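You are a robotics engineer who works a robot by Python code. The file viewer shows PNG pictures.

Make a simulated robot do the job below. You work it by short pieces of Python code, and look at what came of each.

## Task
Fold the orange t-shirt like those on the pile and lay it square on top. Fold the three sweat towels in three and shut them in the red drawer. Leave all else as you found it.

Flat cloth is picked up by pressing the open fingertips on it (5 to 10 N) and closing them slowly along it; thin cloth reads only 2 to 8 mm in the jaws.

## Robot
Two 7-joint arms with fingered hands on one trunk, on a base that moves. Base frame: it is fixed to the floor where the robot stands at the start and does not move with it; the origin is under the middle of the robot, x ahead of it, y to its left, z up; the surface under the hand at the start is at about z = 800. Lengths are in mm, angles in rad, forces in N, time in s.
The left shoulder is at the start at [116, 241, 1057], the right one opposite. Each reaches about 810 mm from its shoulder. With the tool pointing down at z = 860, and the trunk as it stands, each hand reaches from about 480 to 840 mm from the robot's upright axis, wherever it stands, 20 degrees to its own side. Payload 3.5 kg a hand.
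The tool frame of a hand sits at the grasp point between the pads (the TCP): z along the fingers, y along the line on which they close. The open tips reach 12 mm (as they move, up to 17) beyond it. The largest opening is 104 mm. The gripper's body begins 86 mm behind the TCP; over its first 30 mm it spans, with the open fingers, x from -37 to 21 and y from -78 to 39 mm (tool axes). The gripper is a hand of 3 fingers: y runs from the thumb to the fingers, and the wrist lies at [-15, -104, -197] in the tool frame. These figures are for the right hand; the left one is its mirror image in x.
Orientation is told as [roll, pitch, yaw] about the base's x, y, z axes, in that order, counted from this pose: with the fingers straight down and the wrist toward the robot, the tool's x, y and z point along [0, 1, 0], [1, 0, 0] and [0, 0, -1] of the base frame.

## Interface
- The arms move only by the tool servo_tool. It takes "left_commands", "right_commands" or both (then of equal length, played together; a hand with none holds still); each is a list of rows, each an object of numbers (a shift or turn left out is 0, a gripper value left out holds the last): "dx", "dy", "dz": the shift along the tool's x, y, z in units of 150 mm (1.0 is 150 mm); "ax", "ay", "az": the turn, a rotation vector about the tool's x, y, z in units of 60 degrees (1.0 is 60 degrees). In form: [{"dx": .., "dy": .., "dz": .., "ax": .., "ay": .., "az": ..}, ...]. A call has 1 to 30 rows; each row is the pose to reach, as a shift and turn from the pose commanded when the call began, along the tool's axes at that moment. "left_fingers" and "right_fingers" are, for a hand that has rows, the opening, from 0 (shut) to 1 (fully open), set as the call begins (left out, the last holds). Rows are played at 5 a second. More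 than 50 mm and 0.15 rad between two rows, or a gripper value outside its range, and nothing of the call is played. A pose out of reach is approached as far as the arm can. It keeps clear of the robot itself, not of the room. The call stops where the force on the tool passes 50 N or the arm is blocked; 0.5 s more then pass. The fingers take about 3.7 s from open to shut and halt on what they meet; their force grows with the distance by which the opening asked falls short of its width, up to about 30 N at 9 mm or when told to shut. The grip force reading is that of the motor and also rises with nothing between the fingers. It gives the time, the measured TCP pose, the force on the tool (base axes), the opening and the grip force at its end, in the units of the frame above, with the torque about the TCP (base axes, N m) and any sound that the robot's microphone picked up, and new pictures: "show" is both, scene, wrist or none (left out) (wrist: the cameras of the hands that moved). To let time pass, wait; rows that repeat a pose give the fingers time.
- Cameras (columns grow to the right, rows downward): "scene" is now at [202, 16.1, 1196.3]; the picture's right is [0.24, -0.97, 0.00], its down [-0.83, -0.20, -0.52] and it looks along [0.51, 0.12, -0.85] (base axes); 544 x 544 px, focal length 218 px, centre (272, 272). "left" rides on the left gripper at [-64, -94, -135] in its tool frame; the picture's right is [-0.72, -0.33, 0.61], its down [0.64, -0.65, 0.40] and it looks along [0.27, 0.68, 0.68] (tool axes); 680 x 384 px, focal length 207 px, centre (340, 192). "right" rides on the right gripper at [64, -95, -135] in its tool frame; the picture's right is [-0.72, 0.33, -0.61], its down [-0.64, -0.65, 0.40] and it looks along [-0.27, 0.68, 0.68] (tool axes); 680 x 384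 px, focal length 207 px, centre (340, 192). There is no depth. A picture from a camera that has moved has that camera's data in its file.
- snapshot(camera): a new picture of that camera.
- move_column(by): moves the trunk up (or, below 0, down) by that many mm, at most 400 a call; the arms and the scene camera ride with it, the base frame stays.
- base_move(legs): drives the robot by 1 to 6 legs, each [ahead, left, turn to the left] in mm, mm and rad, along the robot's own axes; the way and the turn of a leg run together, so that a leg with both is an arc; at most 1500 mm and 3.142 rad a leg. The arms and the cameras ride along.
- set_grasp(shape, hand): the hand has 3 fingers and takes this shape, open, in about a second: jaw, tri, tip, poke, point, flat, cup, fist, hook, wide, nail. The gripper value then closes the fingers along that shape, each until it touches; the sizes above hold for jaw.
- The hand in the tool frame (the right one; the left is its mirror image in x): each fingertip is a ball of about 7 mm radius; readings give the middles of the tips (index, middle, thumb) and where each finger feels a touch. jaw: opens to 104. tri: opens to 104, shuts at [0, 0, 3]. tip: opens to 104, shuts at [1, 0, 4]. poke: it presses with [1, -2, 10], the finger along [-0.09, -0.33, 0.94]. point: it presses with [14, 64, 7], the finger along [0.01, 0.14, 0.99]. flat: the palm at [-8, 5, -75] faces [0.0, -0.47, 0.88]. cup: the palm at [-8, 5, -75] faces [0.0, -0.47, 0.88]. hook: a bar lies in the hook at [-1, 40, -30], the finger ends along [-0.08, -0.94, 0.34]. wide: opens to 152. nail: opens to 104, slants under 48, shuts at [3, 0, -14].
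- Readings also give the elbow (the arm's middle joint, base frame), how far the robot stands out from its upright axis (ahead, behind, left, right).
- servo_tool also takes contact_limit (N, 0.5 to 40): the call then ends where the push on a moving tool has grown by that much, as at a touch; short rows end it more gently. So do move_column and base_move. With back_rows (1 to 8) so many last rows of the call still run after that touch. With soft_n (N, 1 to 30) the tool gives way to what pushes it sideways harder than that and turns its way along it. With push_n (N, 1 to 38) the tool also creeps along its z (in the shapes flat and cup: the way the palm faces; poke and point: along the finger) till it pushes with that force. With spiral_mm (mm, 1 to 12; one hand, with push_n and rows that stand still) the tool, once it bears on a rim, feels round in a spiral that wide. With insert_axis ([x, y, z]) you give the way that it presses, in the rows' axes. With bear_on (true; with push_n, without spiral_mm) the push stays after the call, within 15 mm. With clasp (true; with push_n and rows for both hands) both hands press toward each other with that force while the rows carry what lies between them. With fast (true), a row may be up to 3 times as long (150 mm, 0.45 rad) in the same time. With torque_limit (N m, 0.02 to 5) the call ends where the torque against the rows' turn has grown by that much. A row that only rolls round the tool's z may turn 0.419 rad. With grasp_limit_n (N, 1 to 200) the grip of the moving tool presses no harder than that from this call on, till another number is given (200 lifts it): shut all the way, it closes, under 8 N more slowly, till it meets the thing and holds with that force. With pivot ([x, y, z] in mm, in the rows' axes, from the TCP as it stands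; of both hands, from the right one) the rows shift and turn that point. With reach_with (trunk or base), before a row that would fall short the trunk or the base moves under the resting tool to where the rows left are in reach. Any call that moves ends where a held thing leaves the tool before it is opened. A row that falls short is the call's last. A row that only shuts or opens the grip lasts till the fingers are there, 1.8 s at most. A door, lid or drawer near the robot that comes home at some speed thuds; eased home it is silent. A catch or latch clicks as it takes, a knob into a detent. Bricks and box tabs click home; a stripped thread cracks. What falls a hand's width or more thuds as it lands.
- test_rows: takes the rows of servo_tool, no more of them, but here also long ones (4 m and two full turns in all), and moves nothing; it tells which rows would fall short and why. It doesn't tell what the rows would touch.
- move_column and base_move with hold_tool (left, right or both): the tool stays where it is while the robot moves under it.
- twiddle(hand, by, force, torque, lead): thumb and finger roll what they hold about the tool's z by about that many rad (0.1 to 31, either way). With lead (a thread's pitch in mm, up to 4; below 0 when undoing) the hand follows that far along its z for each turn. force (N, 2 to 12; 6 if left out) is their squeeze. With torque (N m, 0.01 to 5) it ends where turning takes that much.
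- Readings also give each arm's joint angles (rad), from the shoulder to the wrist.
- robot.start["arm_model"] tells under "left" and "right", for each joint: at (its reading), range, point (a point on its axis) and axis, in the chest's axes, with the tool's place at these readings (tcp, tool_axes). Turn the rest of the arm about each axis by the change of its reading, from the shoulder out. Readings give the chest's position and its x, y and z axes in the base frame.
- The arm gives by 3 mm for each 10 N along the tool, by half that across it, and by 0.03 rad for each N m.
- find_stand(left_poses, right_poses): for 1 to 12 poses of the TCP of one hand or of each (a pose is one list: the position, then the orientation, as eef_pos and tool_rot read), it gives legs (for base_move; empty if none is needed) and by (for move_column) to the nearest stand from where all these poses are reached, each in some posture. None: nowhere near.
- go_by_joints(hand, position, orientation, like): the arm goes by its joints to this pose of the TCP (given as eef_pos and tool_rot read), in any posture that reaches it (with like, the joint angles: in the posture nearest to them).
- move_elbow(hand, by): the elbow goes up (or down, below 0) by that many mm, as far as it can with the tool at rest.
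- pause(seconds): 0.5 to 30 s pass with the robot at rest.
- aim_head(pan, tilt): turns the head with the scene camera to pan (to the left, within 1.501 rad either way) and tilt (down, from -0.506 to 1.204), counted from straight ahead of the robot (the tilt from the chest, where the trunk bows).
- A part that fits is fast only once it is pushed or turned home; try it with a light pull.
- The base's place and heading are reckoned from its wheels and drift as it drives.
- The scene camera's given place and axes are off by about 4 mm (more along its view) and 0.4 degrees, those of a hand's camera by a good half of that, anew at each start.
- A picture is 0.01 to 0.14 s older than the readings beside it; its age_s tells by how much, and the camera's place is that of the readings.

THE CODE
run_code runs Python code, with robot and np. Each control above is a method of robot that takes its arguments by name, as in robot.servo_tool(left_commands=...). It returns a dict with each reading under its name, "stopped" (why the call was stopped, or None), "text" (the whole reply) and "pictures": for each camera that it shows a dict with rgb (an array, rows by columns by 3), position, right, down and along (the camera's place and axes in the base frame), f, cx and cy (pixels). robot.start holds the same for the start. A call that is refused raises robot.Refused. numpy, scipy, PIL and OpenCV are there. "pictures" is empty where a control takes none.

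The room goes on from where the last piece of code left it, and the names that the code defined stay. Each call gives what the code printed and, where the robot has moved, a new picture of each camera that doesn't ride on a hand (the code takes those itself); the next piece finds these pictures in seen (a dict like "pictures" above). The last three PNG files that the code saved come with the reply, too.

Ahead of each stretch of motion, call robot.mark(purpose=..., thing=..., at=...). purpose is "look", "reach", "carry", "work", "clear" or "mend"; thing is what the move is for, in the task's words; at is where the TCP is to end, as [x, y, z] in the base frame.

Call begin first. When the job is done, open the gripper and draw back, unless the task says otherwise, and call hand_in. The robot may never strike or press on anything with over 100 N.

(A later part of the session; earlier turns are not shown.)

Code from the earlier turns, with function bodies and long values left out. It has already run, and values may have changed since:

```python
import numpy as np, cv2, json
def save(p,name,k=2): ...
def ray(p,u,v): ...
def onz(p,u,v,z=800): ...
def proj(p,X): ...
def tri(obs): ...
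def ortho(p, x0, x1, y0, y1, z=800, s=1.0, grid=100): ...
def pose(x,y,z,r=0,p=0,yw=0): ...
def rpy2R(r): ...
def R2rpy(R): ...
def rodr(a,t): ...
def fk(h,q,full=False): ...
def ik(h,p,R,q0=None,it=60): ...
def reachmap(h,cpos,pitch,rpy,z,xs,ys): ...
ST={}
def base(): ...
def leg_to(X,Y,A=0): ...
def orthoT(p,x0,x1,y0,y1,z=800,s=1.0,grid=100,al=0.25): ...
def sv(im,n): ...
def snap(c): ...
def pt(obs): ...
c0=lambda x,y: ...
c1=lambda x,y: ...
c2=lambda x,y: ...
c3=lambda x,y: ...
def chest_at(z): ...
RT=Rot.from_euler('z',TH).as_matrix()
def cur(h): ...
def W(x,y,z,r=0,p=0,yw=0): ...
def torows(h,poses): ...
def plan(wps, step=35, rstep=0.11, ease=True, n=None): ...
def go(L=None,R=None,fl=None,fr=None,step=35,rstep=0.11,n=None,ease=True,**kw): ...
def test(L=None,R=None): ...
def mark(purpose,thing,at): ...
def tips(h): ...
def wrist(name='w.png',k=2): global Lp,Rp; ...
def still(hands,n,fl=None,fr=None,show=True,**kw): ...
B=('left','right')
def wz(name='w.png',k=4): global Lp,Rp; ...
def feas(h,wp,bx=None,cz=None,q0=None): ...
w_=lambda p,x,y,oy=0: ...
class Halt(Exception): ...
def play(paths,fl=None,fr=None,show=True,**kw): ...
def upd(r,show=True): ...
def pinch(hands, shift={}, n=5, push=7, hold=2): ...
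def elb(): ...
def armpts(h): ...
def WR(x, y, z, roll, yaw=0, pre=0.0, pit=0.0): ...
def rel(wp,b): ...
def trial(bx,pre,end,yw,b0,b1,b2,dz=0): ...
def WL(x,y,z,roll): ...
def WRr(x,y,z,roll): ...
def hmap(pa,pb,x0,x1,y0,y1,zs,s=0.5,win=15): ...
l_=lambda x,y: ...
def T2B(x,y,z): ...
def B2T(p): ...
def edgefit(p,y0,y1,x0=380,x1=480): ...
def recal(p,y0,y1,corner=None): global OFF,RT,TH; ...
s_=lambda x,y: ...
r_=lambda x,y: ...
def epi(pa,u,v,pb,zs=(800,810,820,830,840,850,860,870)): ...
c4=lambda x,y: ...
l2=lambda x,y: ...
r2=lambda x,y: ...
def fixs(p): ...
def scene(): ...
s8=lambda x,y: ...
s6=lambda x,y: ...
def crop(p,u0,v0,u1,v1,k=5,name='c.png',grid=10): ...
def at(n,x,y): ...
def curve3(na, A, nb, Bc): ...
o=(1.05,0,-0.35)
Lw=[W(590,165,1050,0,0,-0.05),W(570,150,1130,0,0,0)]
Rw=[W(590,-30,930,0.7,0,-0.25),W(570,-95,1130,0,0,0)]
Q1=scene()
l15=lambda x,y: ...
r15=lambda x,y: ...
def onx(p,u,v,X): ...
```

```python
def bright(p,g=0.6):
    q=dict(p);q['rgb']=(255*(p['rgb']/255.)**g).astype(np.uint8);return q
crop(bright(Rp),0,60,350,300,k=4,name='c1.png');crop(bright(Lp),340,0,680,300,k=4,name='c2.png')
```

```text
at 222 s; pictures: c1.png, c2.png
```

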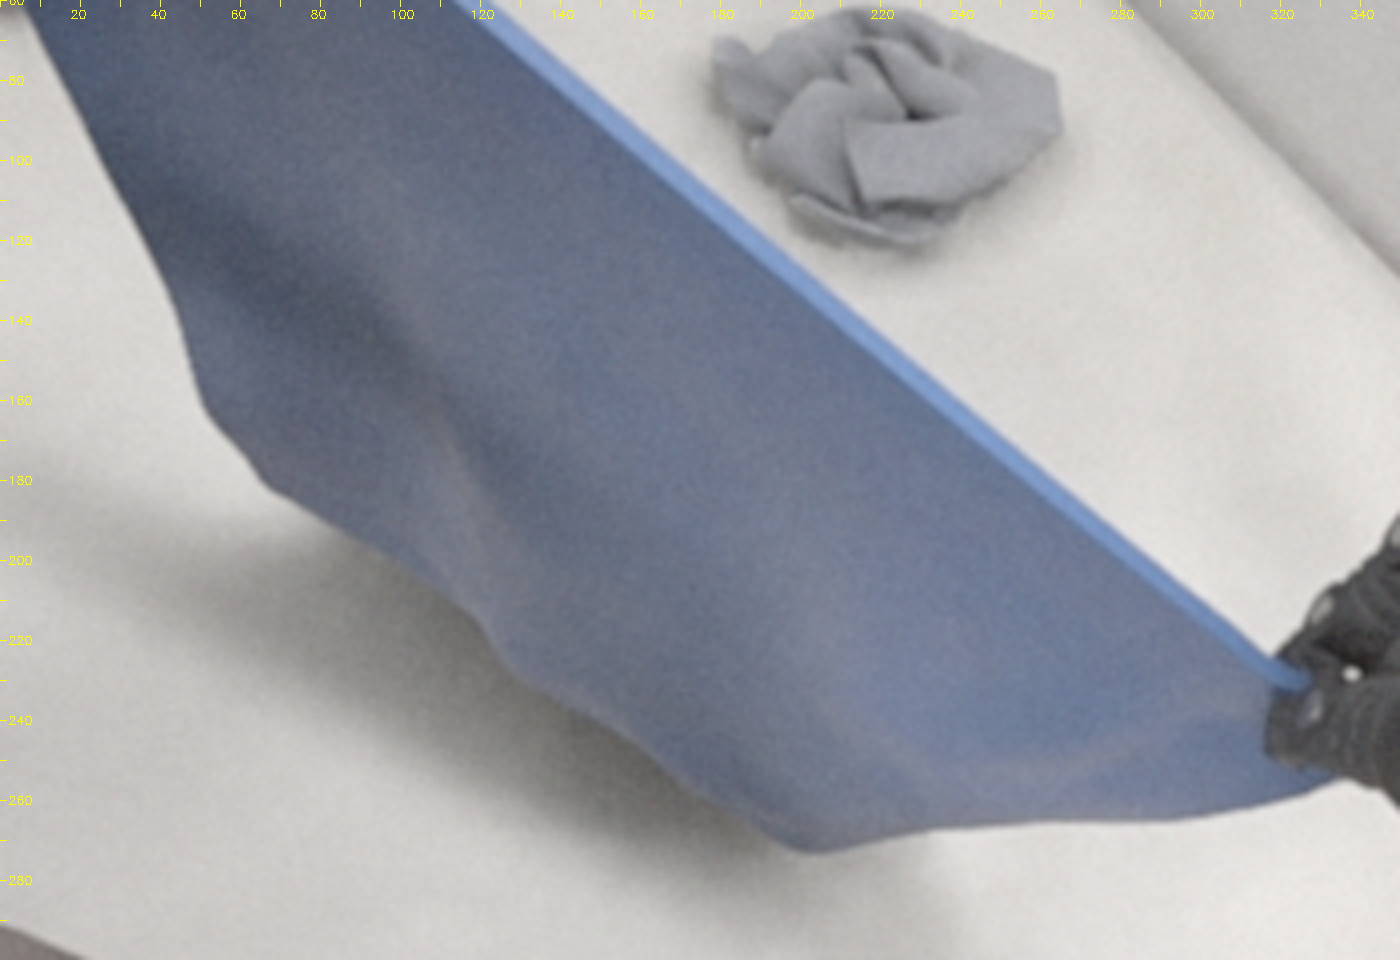

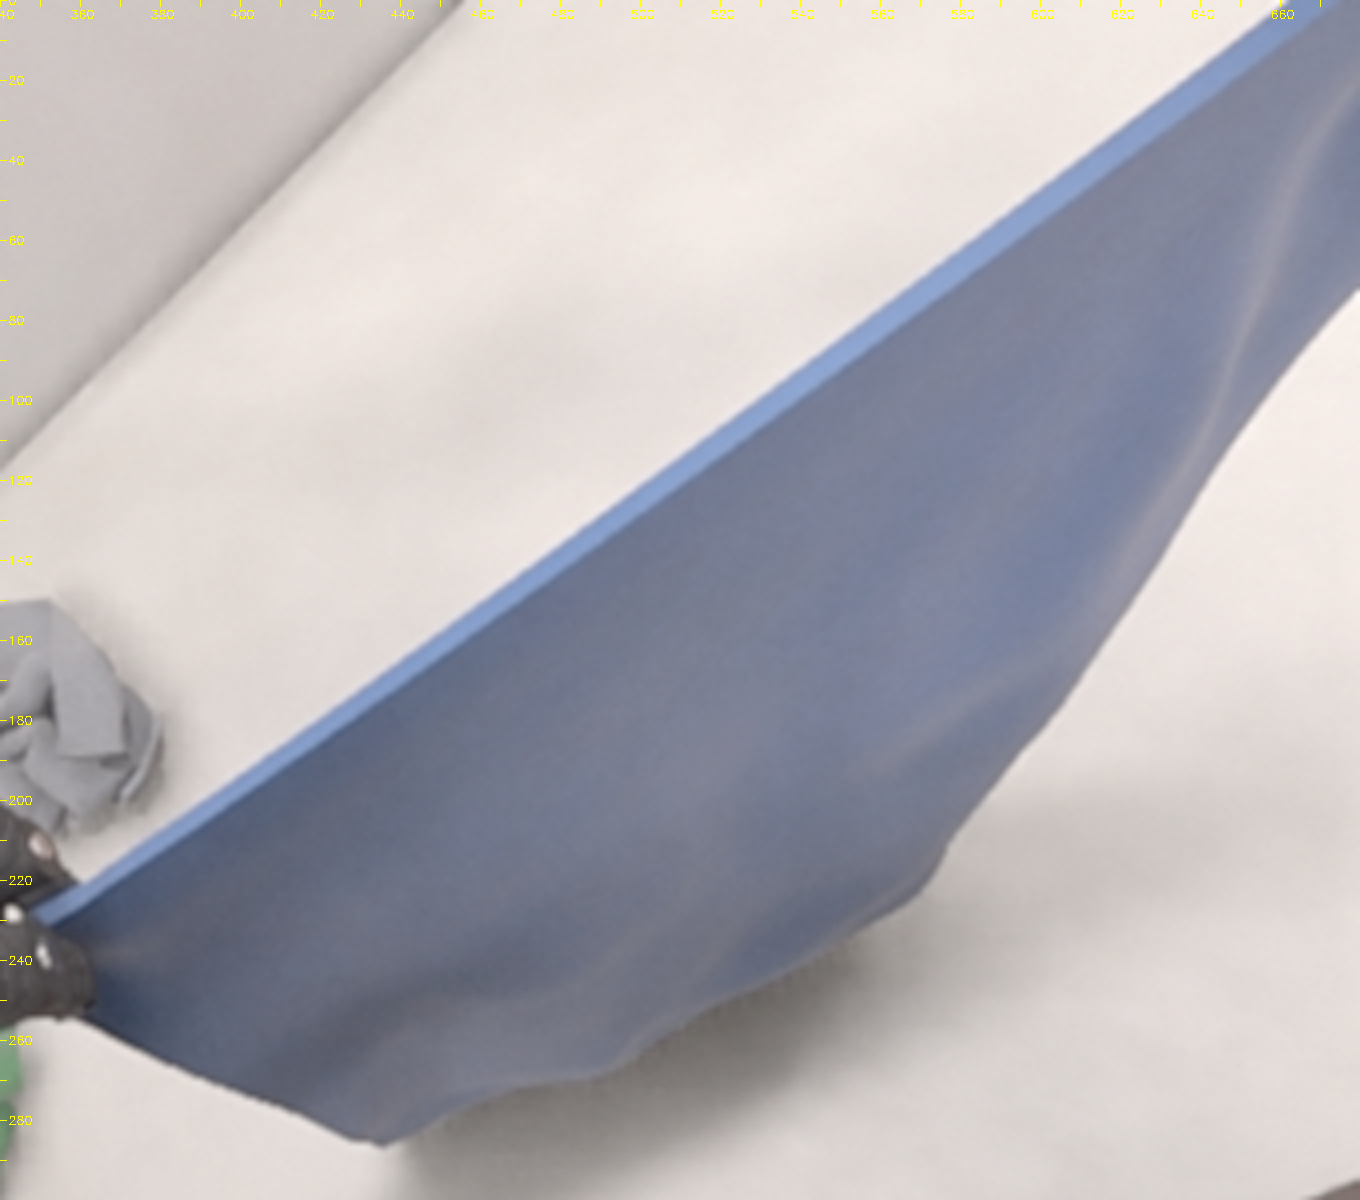

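```python
mark('work','blue sweat towel',(570,-92,1280))
r=go([W(570,148,1130)],[W(570,-93,1130)],n=1)
r=upd(robot.move_column(by=160));elb();print(ST['chest position'],ST['chest axes'][0])
wrist(k=1.5);Q1=scene();crop(bright(Q1,0.75),160,230,400,450,k=5,name='c0.png')
```

```text
t 222.5 | l [ 570.7  148.7 1129.9] [-0.  0. -0.] F[0.0, -0.9, 0.1] gap 0.0 gf 30 | r [ 570.4  -93.6 1129.2] [-0.  0. -0.] F[0.5, 0.9, -0.7] gap 0.0 gf 30 {'stops so far': 1}
t 225.2 | l [ 570.7  148.  1289.2] [-0.  0. -0.] F[0.2, -0.1, 0.4] gap 0.0 gf 30 | r [ 570.5  -93.3 1288.8] [0. 0. 0.] F[0.6, 0.9, -0.3] gap 0.0 gf 30 {'stops so far': 1}
left elbow [ 409.  416. 1380.] [1.506, 0.548, -1.136, 2.009, 1.007, -1.808, 1.25]
right elbow [ 406. -321. 1315.] [1.241, 0.485, -0.801, 2.047, 0.819, -2.009, 1.037]
[113.0, -10.0, 1393.2] [0.9266, -0.3751, -0.0267]
at 226 s; pictures: scene, w.png, c0.png
```

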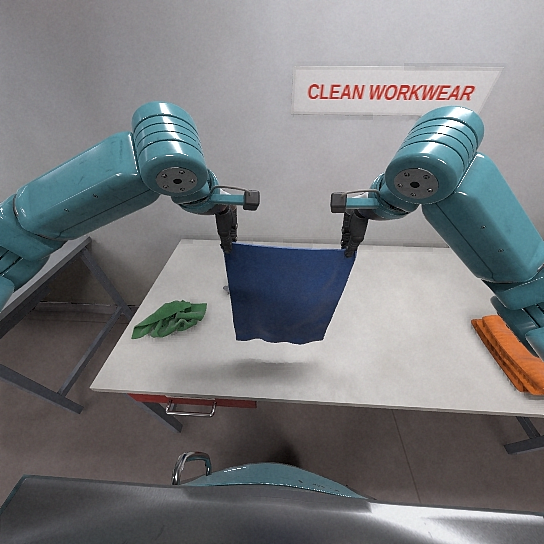

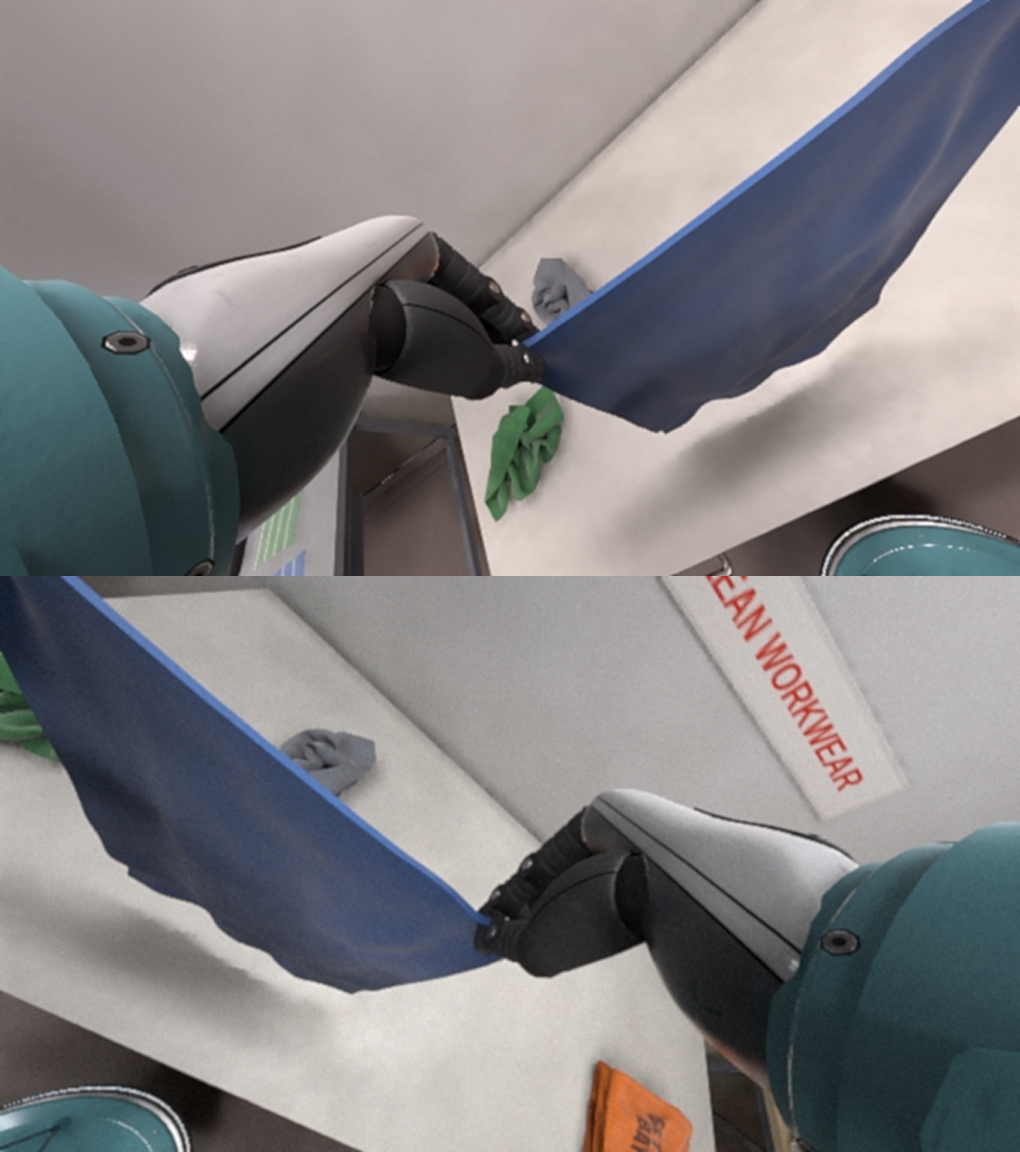

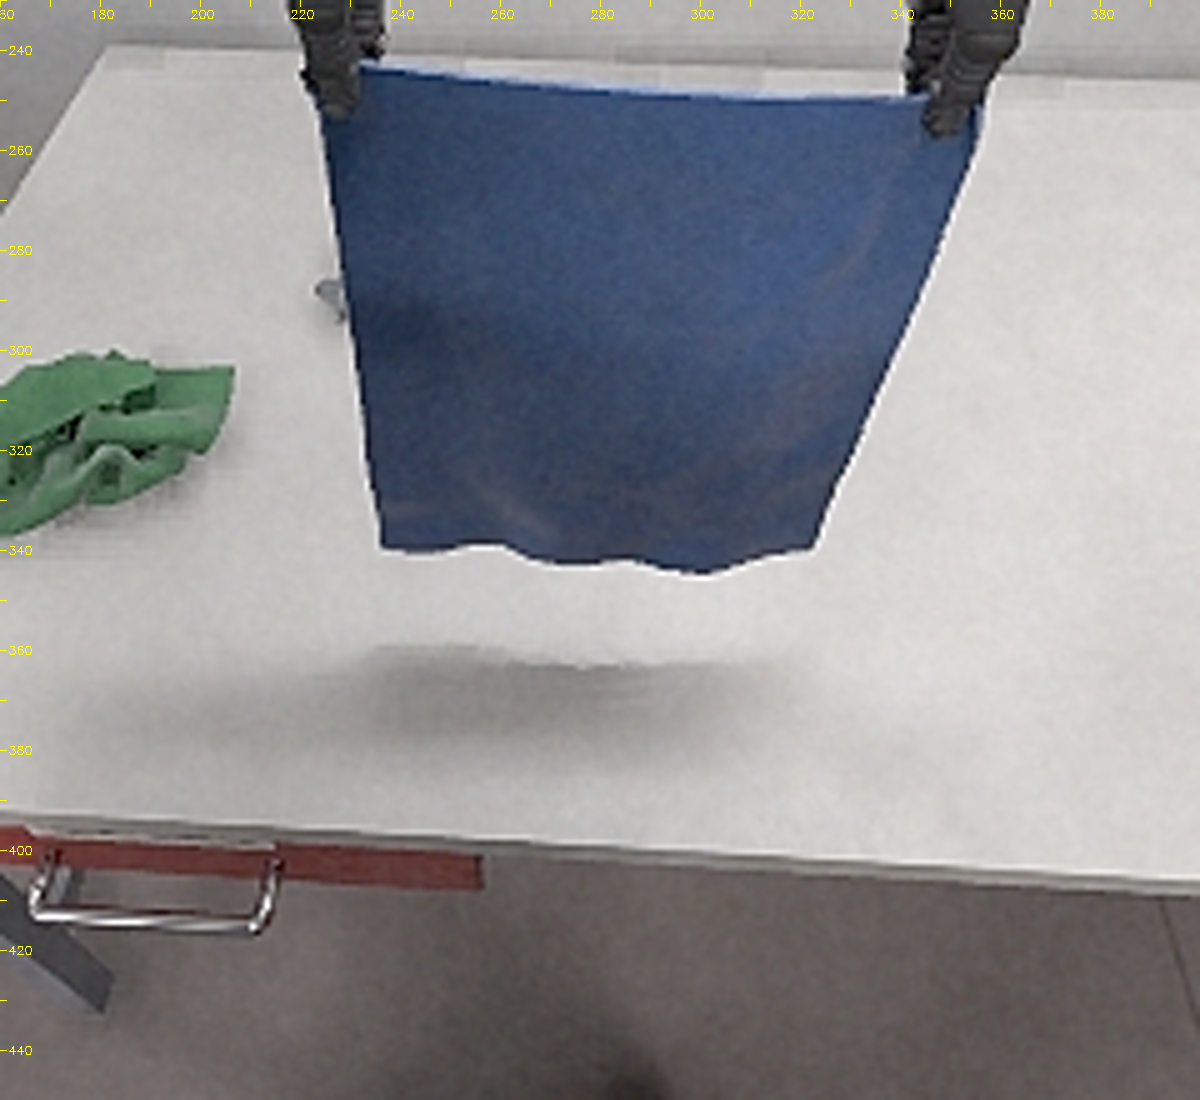

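```python
print('BL',pt([l15(665,433),r15(128,875),at('c0',381,547)]))
print('BR',pt([l15(879,301),r15(356,992),at('c0',815,547)]))
print(pt([l15(665,433),r15(128,875)]),pt([l15(879,301),r15(356,992)]))
```

```text
BL (array([564.5, 173.3, 926.9]), [array([0.1, 1.1]), array([1.6, 0.6]), array([-0.2, -0.4])])
BR (array([ 571.8, -102.5,  942.9]), [array([-6.7, -1.5]), array([-3.1,  4.3]), array([ 1.1, -0.9])])
(array([562.6, 169.7, 940.9]), [array([0.4, 0.5]), array([ 0.6, -0.5])]) (array([568. , -97.6, 968.1]), [array([-4.4, -3.9]), array([-3.2,  3.4])])
at 226 s; pictures: none, as the robot has not moved
```

```python
def LR(wps,yl,yr): return [W(x,yl,z,0,p) for x,z,p in wps],[W(x,yr,z,0,p) for x,z,p in wps]
YL,YR=108,-133
Lw,Rw=LR([(505,1289,0)],YL,YR);test(Lw,Rw)
r=go(Lw,Rw,step=25)
r=upd(robot.move_column(by=-120));elb()
Lw,Rw=LR([(575,1105,0),(660,1020,0),(745,940,0)],YL,YR);test(Lw,Rw)
r=go(Lw,Rw,step=25)
r=upd(robot.base_move(legs=[[85,0,0]]));print(base());elb()
wrist(k=1.5);Q1=scene();sv(orthoT(Q1,400,950,-300,300,s=1.8,z=803,grid=50),'o0.png')
```

```text
every row is in reach
left fingertips at the last pose, as now bent (base frame): [[497.0, -100.0, 1284.0], [499.0, -83.0, 1285.0], [489.0, -88.0, 1285.0]]
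right fingertips at the last pose, as now bent (base frame): [[408.0, -310.0, 1286.0], [400.0, -326.0, 1286.0], [397.0, -311.0, 1287.0]]
t 228.6 | l [ 504.   108.5 1288.7] [-0.  0. -0.] F[0.6, -0.1, -0.1] gap 0.0 gf 30 | r [ 504.2 -132.5 1289.8] [0. 0. 0.] F[0.4, 0.7, -0.5] gap 0.0 gf 30 {'stops so far': 1}
t 230.7 | l [ 503.7  108.4 1169.5] [ 0.01  0.   -0.  ] F[0.5, -0.4, 0.3] gap 0.0 gf 30 | r [ 504.1 -132.6 1170.7] [0. 0. 0.] F[0.3, 0.5, -0.5] gap 0.0 gf 30 {'stops so far': 1}
left elbow [ 443.  380. 1268.] [1.592, 0.419, -1.15, 2.241, 1.093, -2.011, 1.567]
right elbow [ 391. -389. 1227.] [1.372, 0.75, -0.848, 2.4, 1.112, -2.007, 1.306]
every row is in reach
left fingertips at the last pose, as now bent (base frame): [[721.0, -192.0, 936.0], [723.0, -175.0, 937.0], [713.0, -180.0, 937.0]]
right fingertips at the last pose, as now bent (base frame): [[630.0, -402.0, 935.0], [623.0, -418.0, 935.0], [619.0, -403.0, 936.0]]
t 234.6 | l [745.9 108.  940.4] [ 0. -0. -0.] F[-0.7, -0.4, 0.5] gap 0.0 gf 30 | r [ 745.7 -133.9  939. ] [ 0.  0. -0.] F[0.0, 1.2, -0.2] gap 0.0 gf 30 {'stops so far': 1}
t 236.0 | l [831.6 108.3 940. ] [ 0. -0. -0.] F[0.0, -0.3, 0.0] gap 0.0 gf 30 | r [ 830.4 -133.6  938.4] [-0.  0. -0.] F[1.0, 1.0, -0.4] gap 0.0 gf 30 {'stops so far': 1}
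[194.18581391  43.24804232   0.00575264]
left elbow [ 531.  319. 1189.] [1.367, 0.216, -1.548, 1.091, 0.766, -1.038, 1.089]
right elbow [ 498. -310. 1150.] [1.166, 0.463, -1.192, 1.251, 0.663, -1.096, 0.822]
at 236 s; pictures: scene, w.png, o0.png
```

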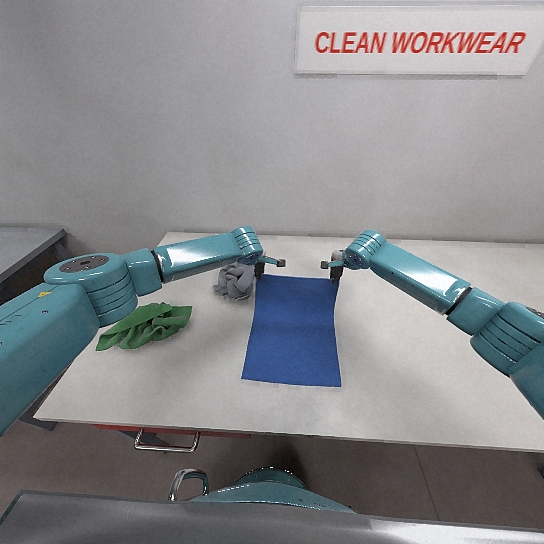

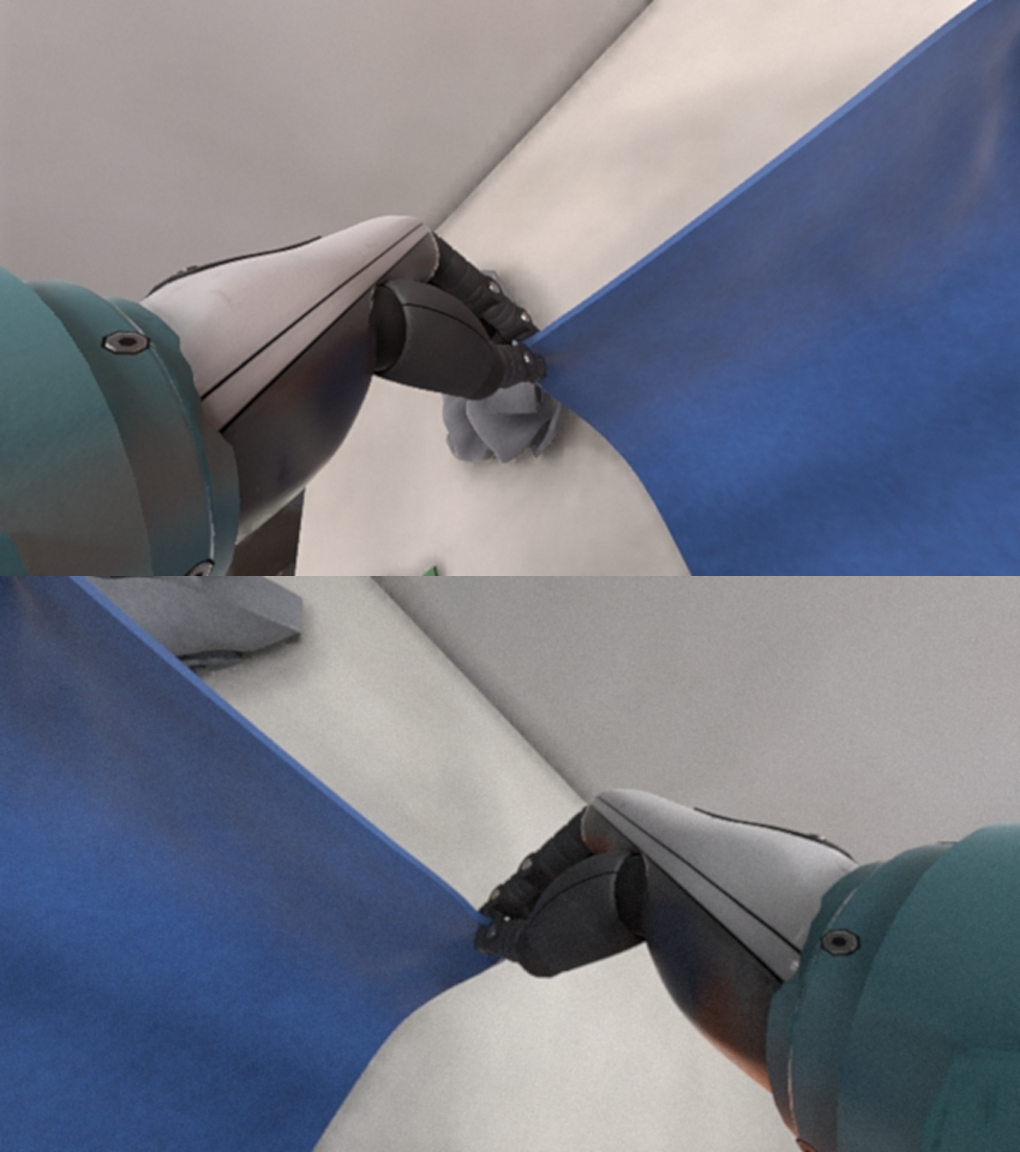

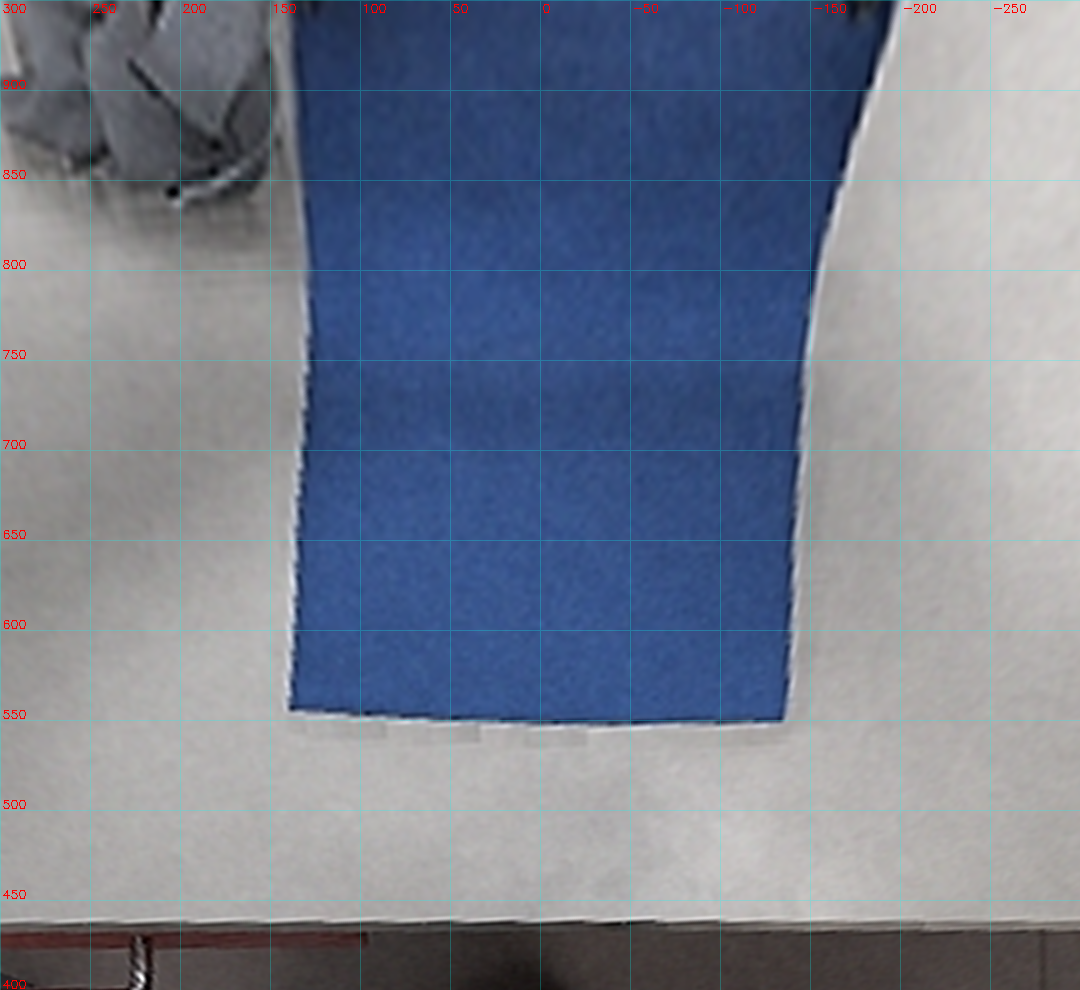

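```python
Lw=[W(826,109,915,0,-0.05),W(800,112,905,0,-0.2),W(755,117,880,0,-0.45),W(716,119,832,0,-0.7)]
Rw=[W(826,-132,915,0,-0.05),W(800,-129,905,0,-0.2),W(753,-124,880,0,-0.45),W(712,-122,832,0,-0.7)]
test(Lw,Rw)
r=go(Lw,Rw,step=22,rstep=0.1);elb()
wrist(k=1.5);Q1=scene();sv(orthoT(Q1,400,950,-300,300,s=1.8,z=807,grid=50),'o0.png')
```

```text
every row is in reach
left fingertips at the last pose, as now bent (base frame): [[698.0, -171.0, 832.0], [700.0, -154.0, 830.0], [692.0, -161.0, 825.0]]
right fingertips at the last pose, as now bent (base frame): [[605.0, -379.0, 830.0], [598.0, -395.0, 830.0], [595.0, -381.0, 825.0]]
t 238.9 | l [715.2 118.1 832.6] [-0.  -0.7 -0. ] F[0.8, 0.1, -0.7] gap 0.0 gf 30 | r [ 711.4 -122.4  832.6] [-0.  -0.7 -0. ] F[-1.2, 2.6, 2.2] gap 0.0 gf 30 {'stops so far': 1}
left elbow [ 447.  363. 1064.] [0.88, 0.363, -1.808, 1.471, -0.646, -1.316, 2.03]
right elbow [ 359. -345. 1032.] [0.489, 0.592, -1.25, 1.599, -0.915, -0.99, 1.836]
at 239 s; pictures: scene, w.png, o0.png
```

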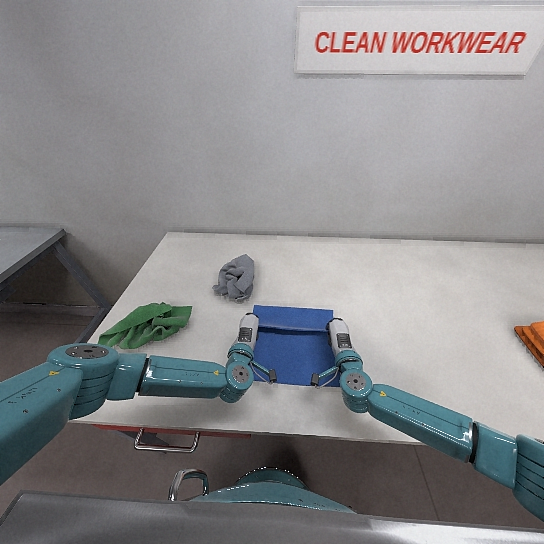

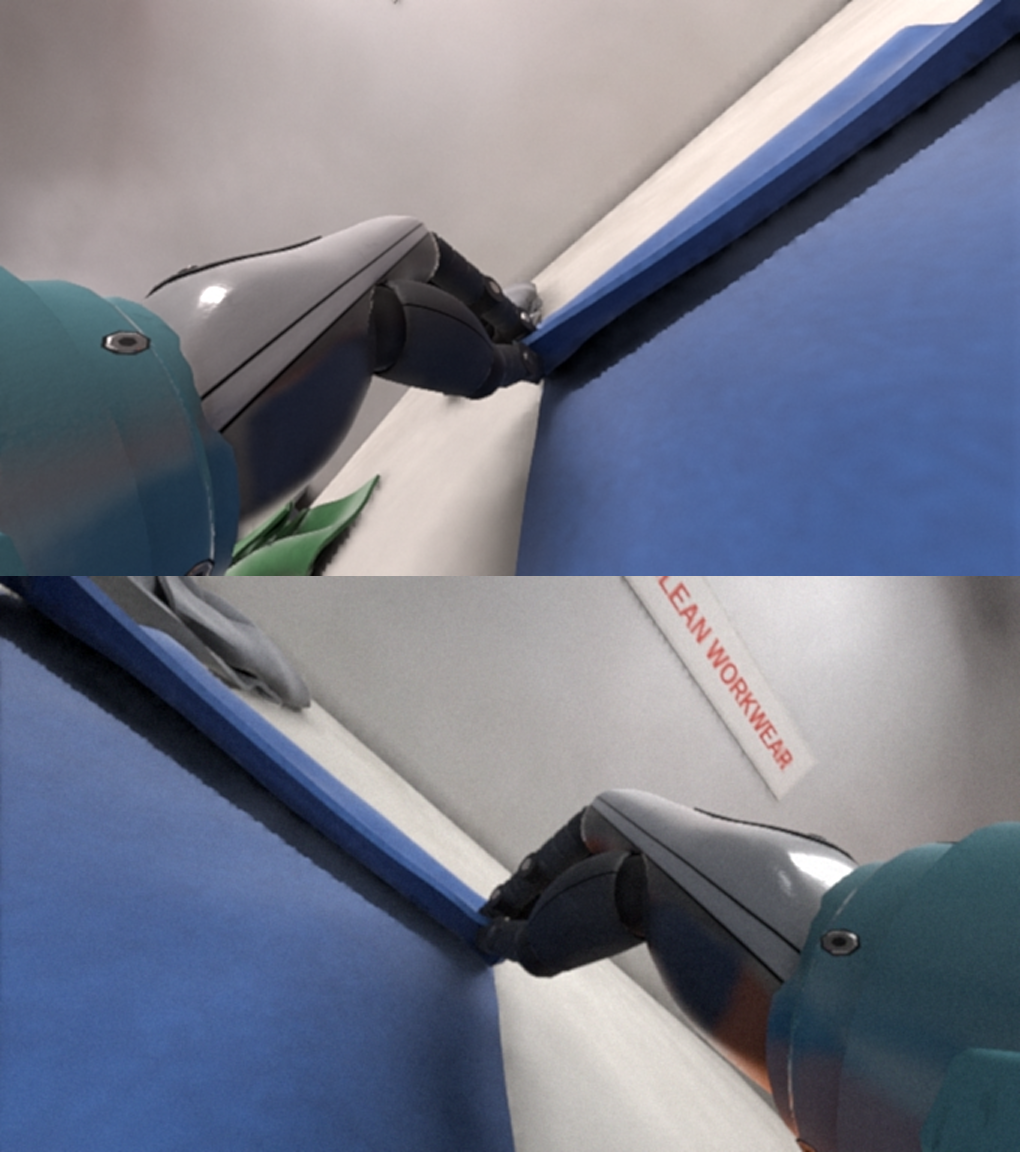

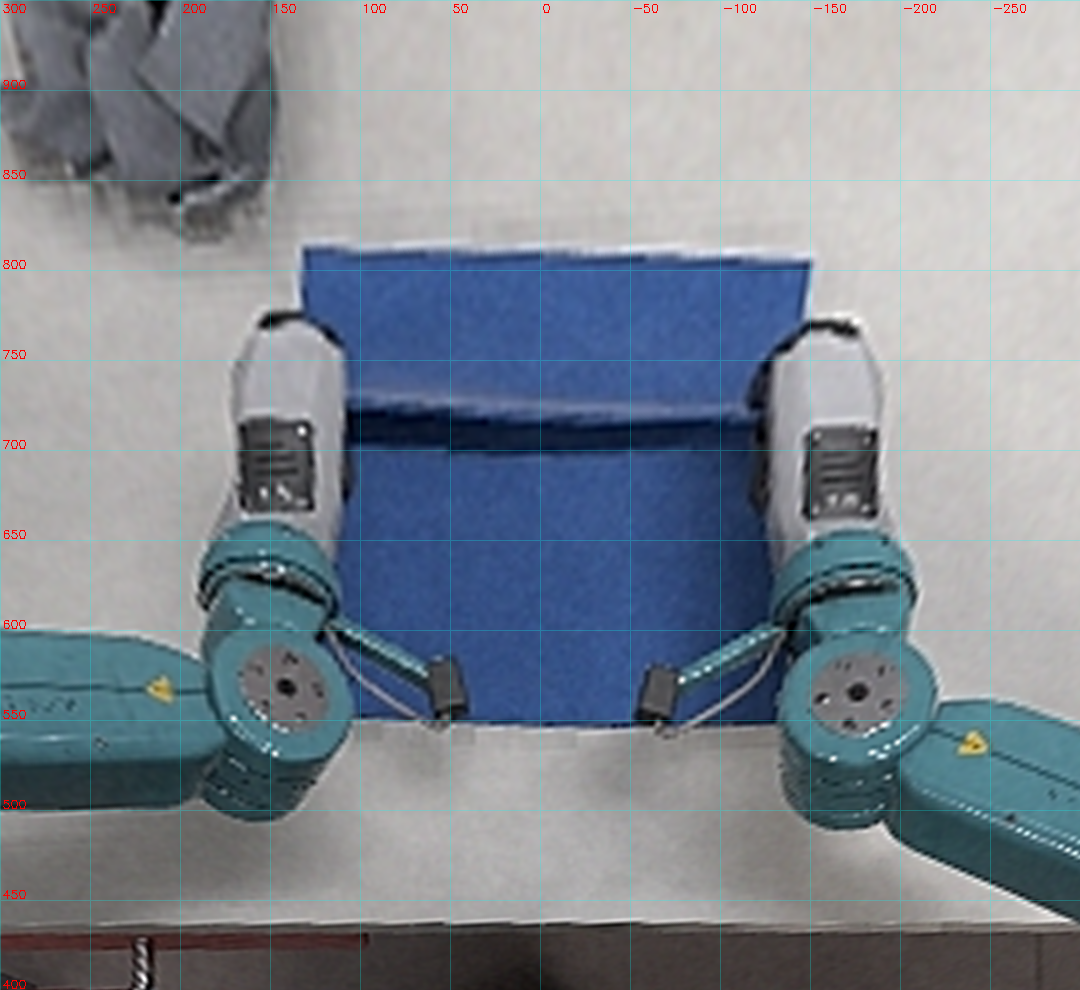

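```python
mark('clear','blue sweat towel',(660,120,862))
r=go([W(710,119,833,0,-0.7)],[W(706,-122,833,0,-0.7)],fl=0.2,fr=0.2,n=4,ease=False)
mark('reach','blue sweat towel',(583,121,815))
Lw=[W(665,120,858,0,-0.55),W(600,121,865,0,-0.15),W(583,121,845)];Rw=[W(661,-121,858,0,-0.55),W(595,-117,865,0,-0.15),W(578,-117,845)]
test(Lw,Rw)
r=go(Lw,Rw,fl=0.34,fr=0.34,step=28);elb()
wrist(k=1.5)
a=orthoT(Lp,500,860,-40,200,z=804,s=2.4,grid=20);b=orthoT(Rp,500,860,-200,40,z=804,s=2.4,grid=20)
sv(np.hstack([a,b]),'o0.png');print(tips('left').round(1),tips('right').round(1))
```

```text
t 240.5 | l [710.4 119.7 832.7] [-0.  -0.7  0. ] F[0.8, 0.5, -0.7] gap 22.5 gf 0 | r [ 706.6 -121.6  832.9] [ 0.01 -0.7   0.  ] F[-1.0, 2.7, 1.8] gap 21.9 gf 0 {'stops so far': 1}
every row is in reach
left fingertips at the last pose, as now bent (base frame): [[587.0, -123.0, 841.0], [593.0, -107.0, 841.0], [555.0, -103.0, 842.0]]
right fingertips at the last pose, as now bent (base frame): [[496.0, -329.0, 841.0], [490.0, -345.0, 841.0], [461.0, -321.0, 843.0]]
t 242.7 | l [583.3 120.8 845.6] [0. 0. 0.] F[0.5, -0.3, 0.8] gap 35.6 gf 0 | r [ 578.  -116.4  846. ] [-0. -0.  0.] F[0.2, 0.3, -0.2] gap 35.0 gf 0 {'stops so far': 1}
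left elbow [ 452.  409. 1094.] [0.956, 0.529, -1.656, 2.011, 0.187, -1.468, 1.625]
right elbow [ 360. -387. 1063.] [0.545, 0.752, -1.194, 2.133, 0.079, -1.37, 1.281]
[[608.3 115.1 841.9]
 [608.2 132.3 842.3]
 [558.3 120.7 842.7]] [[ 603.  -110.2  840.5]
 [ 603.9 -127.7  842.3]
 [ 551.9 -116.4  843.1]]
at 243 s; pictures: scene, w.png, o0.png
```

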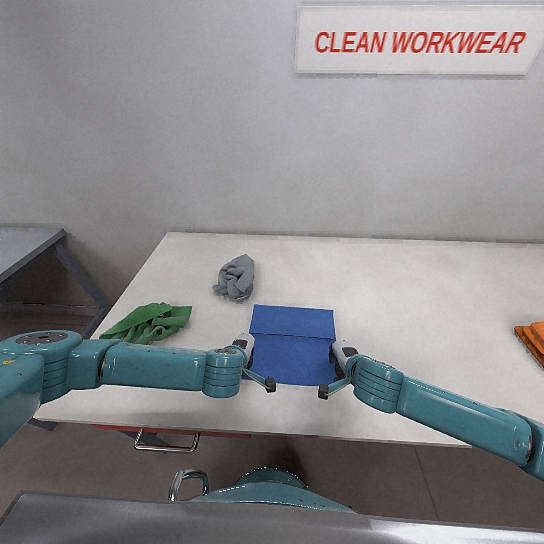

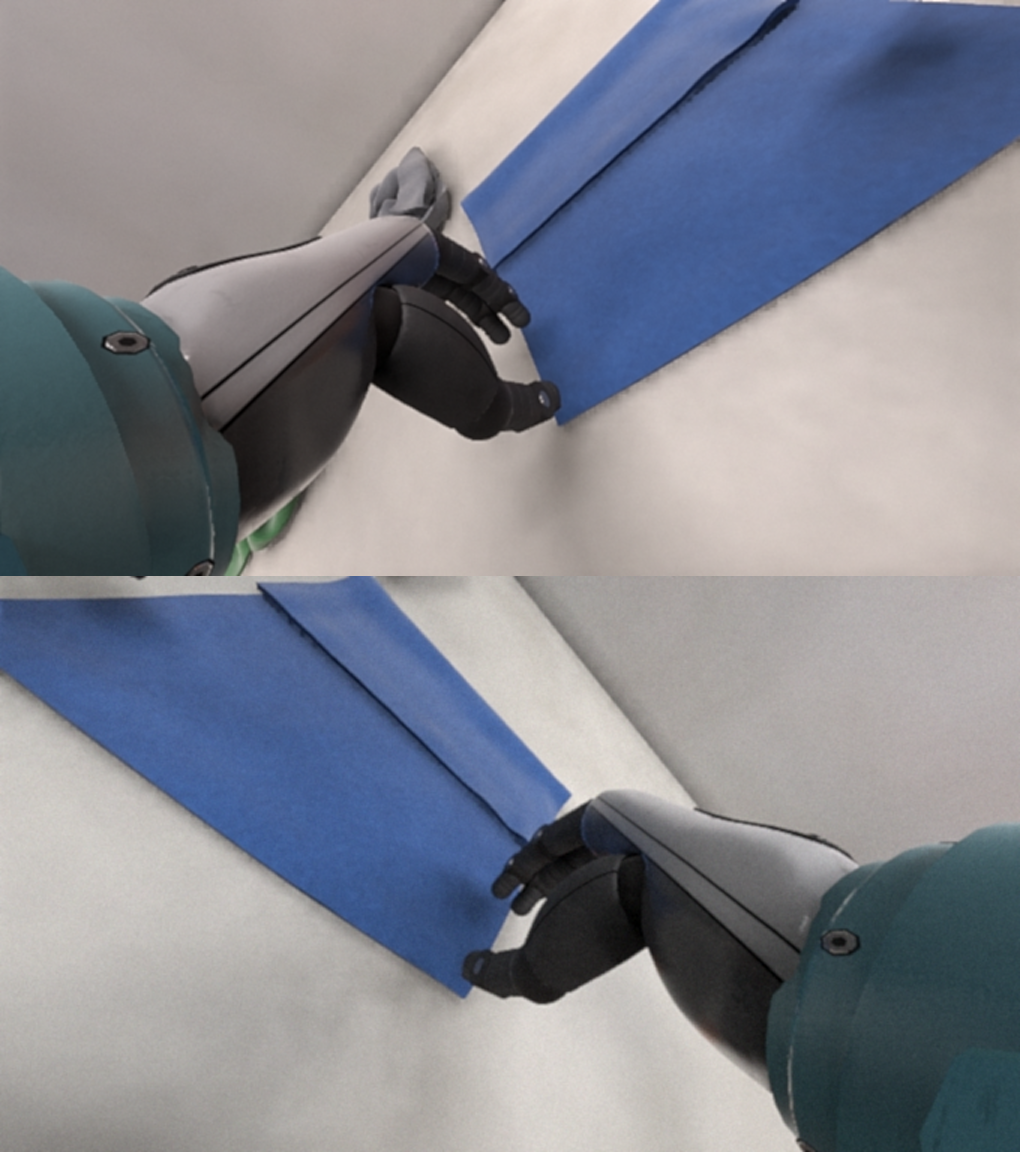

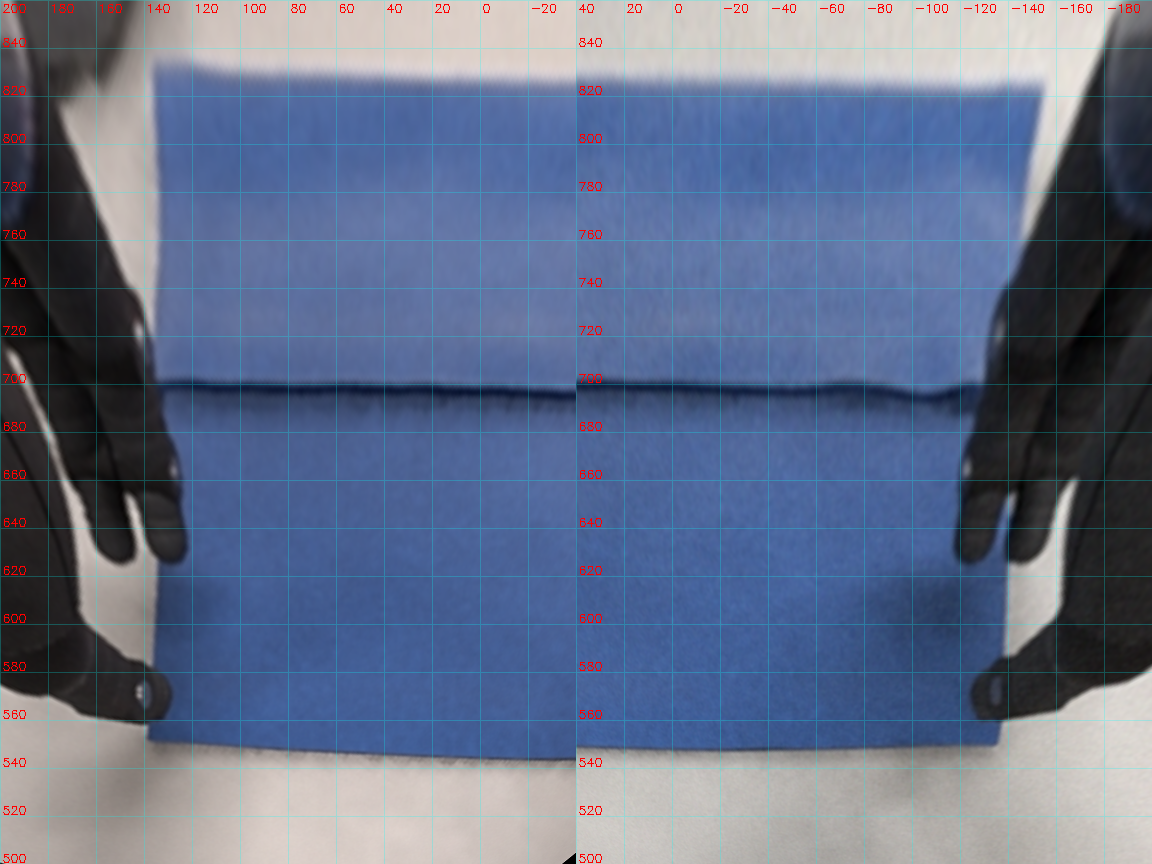

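```python
r=go([W(579,118,818)],[W(577,-116,818)],step=14)
r=still(B,4,push_n=7)
mark('work','blue sweat towel',(765,115,835))
r=pinch(B,{'left':(13,0),'right':(13,0)},n=6,push=7,hold=2)
wz('w0.png')
r=go([W(596,118,832),W(612,118,862,0,0.1)],[W(594,-116,832),W(610,-116,862,0,0.1)],step=14)
wz('w1.png');Q1=scene();sv(orthoT(Q1,400,950,-300,300,s=1.8,z=807,grid=50),'o0.png')
```

```text
t 244.4 | l [578.4 118.4 818.2] [ 0. -0.  0.] F[0.5, -0.1, 0.4] gap 35.6 gf 0 | r [ 576.6 -115.8  817.2] [-0.    0.01  0.  ] F[0.4, 0.3, -0.2] gap 35.0 gf 0 {'stops so far': 1}
t 245.5 | l [579.  117.5 813.5] [ 0.   -0.01  0.  ] F[0.5, 1.4, 6.8] gap 35.6 gf 0 | r [ 577.4 -115.6  814. ] [-0. -0. -0.] F[-0.3, -1.1, 8.0] gap 34.7 gf 0 {'stops so far': 1}
t 247.7 | l [593.  117.1 814. ] [-0.   -0.01  0.  ] F[0.9, 0.6, 7.0] gap 0.0 gf 30 | r [ 590.3 -116.1  814.4] [-0.    0.   -0.01] F[-0.7, 0.0, 6.2] gap 0.0 gf 30 {'stops so far': 1}
t 250.3 | l [611.3 118.8 858.8] [-0.    0.11  0.  ] F[-0.1, -0.2, 0.1] gap 0.0 gf 30 | r [ 608.6 -116.   858.7] [0.  0.1 0. ] F[0.7, 0.2, -0.5] gap 0.0 gf 30 {'stops so far': 1}
at 250 s; pictures: scene, w0.png, w1.png, o0.png
```

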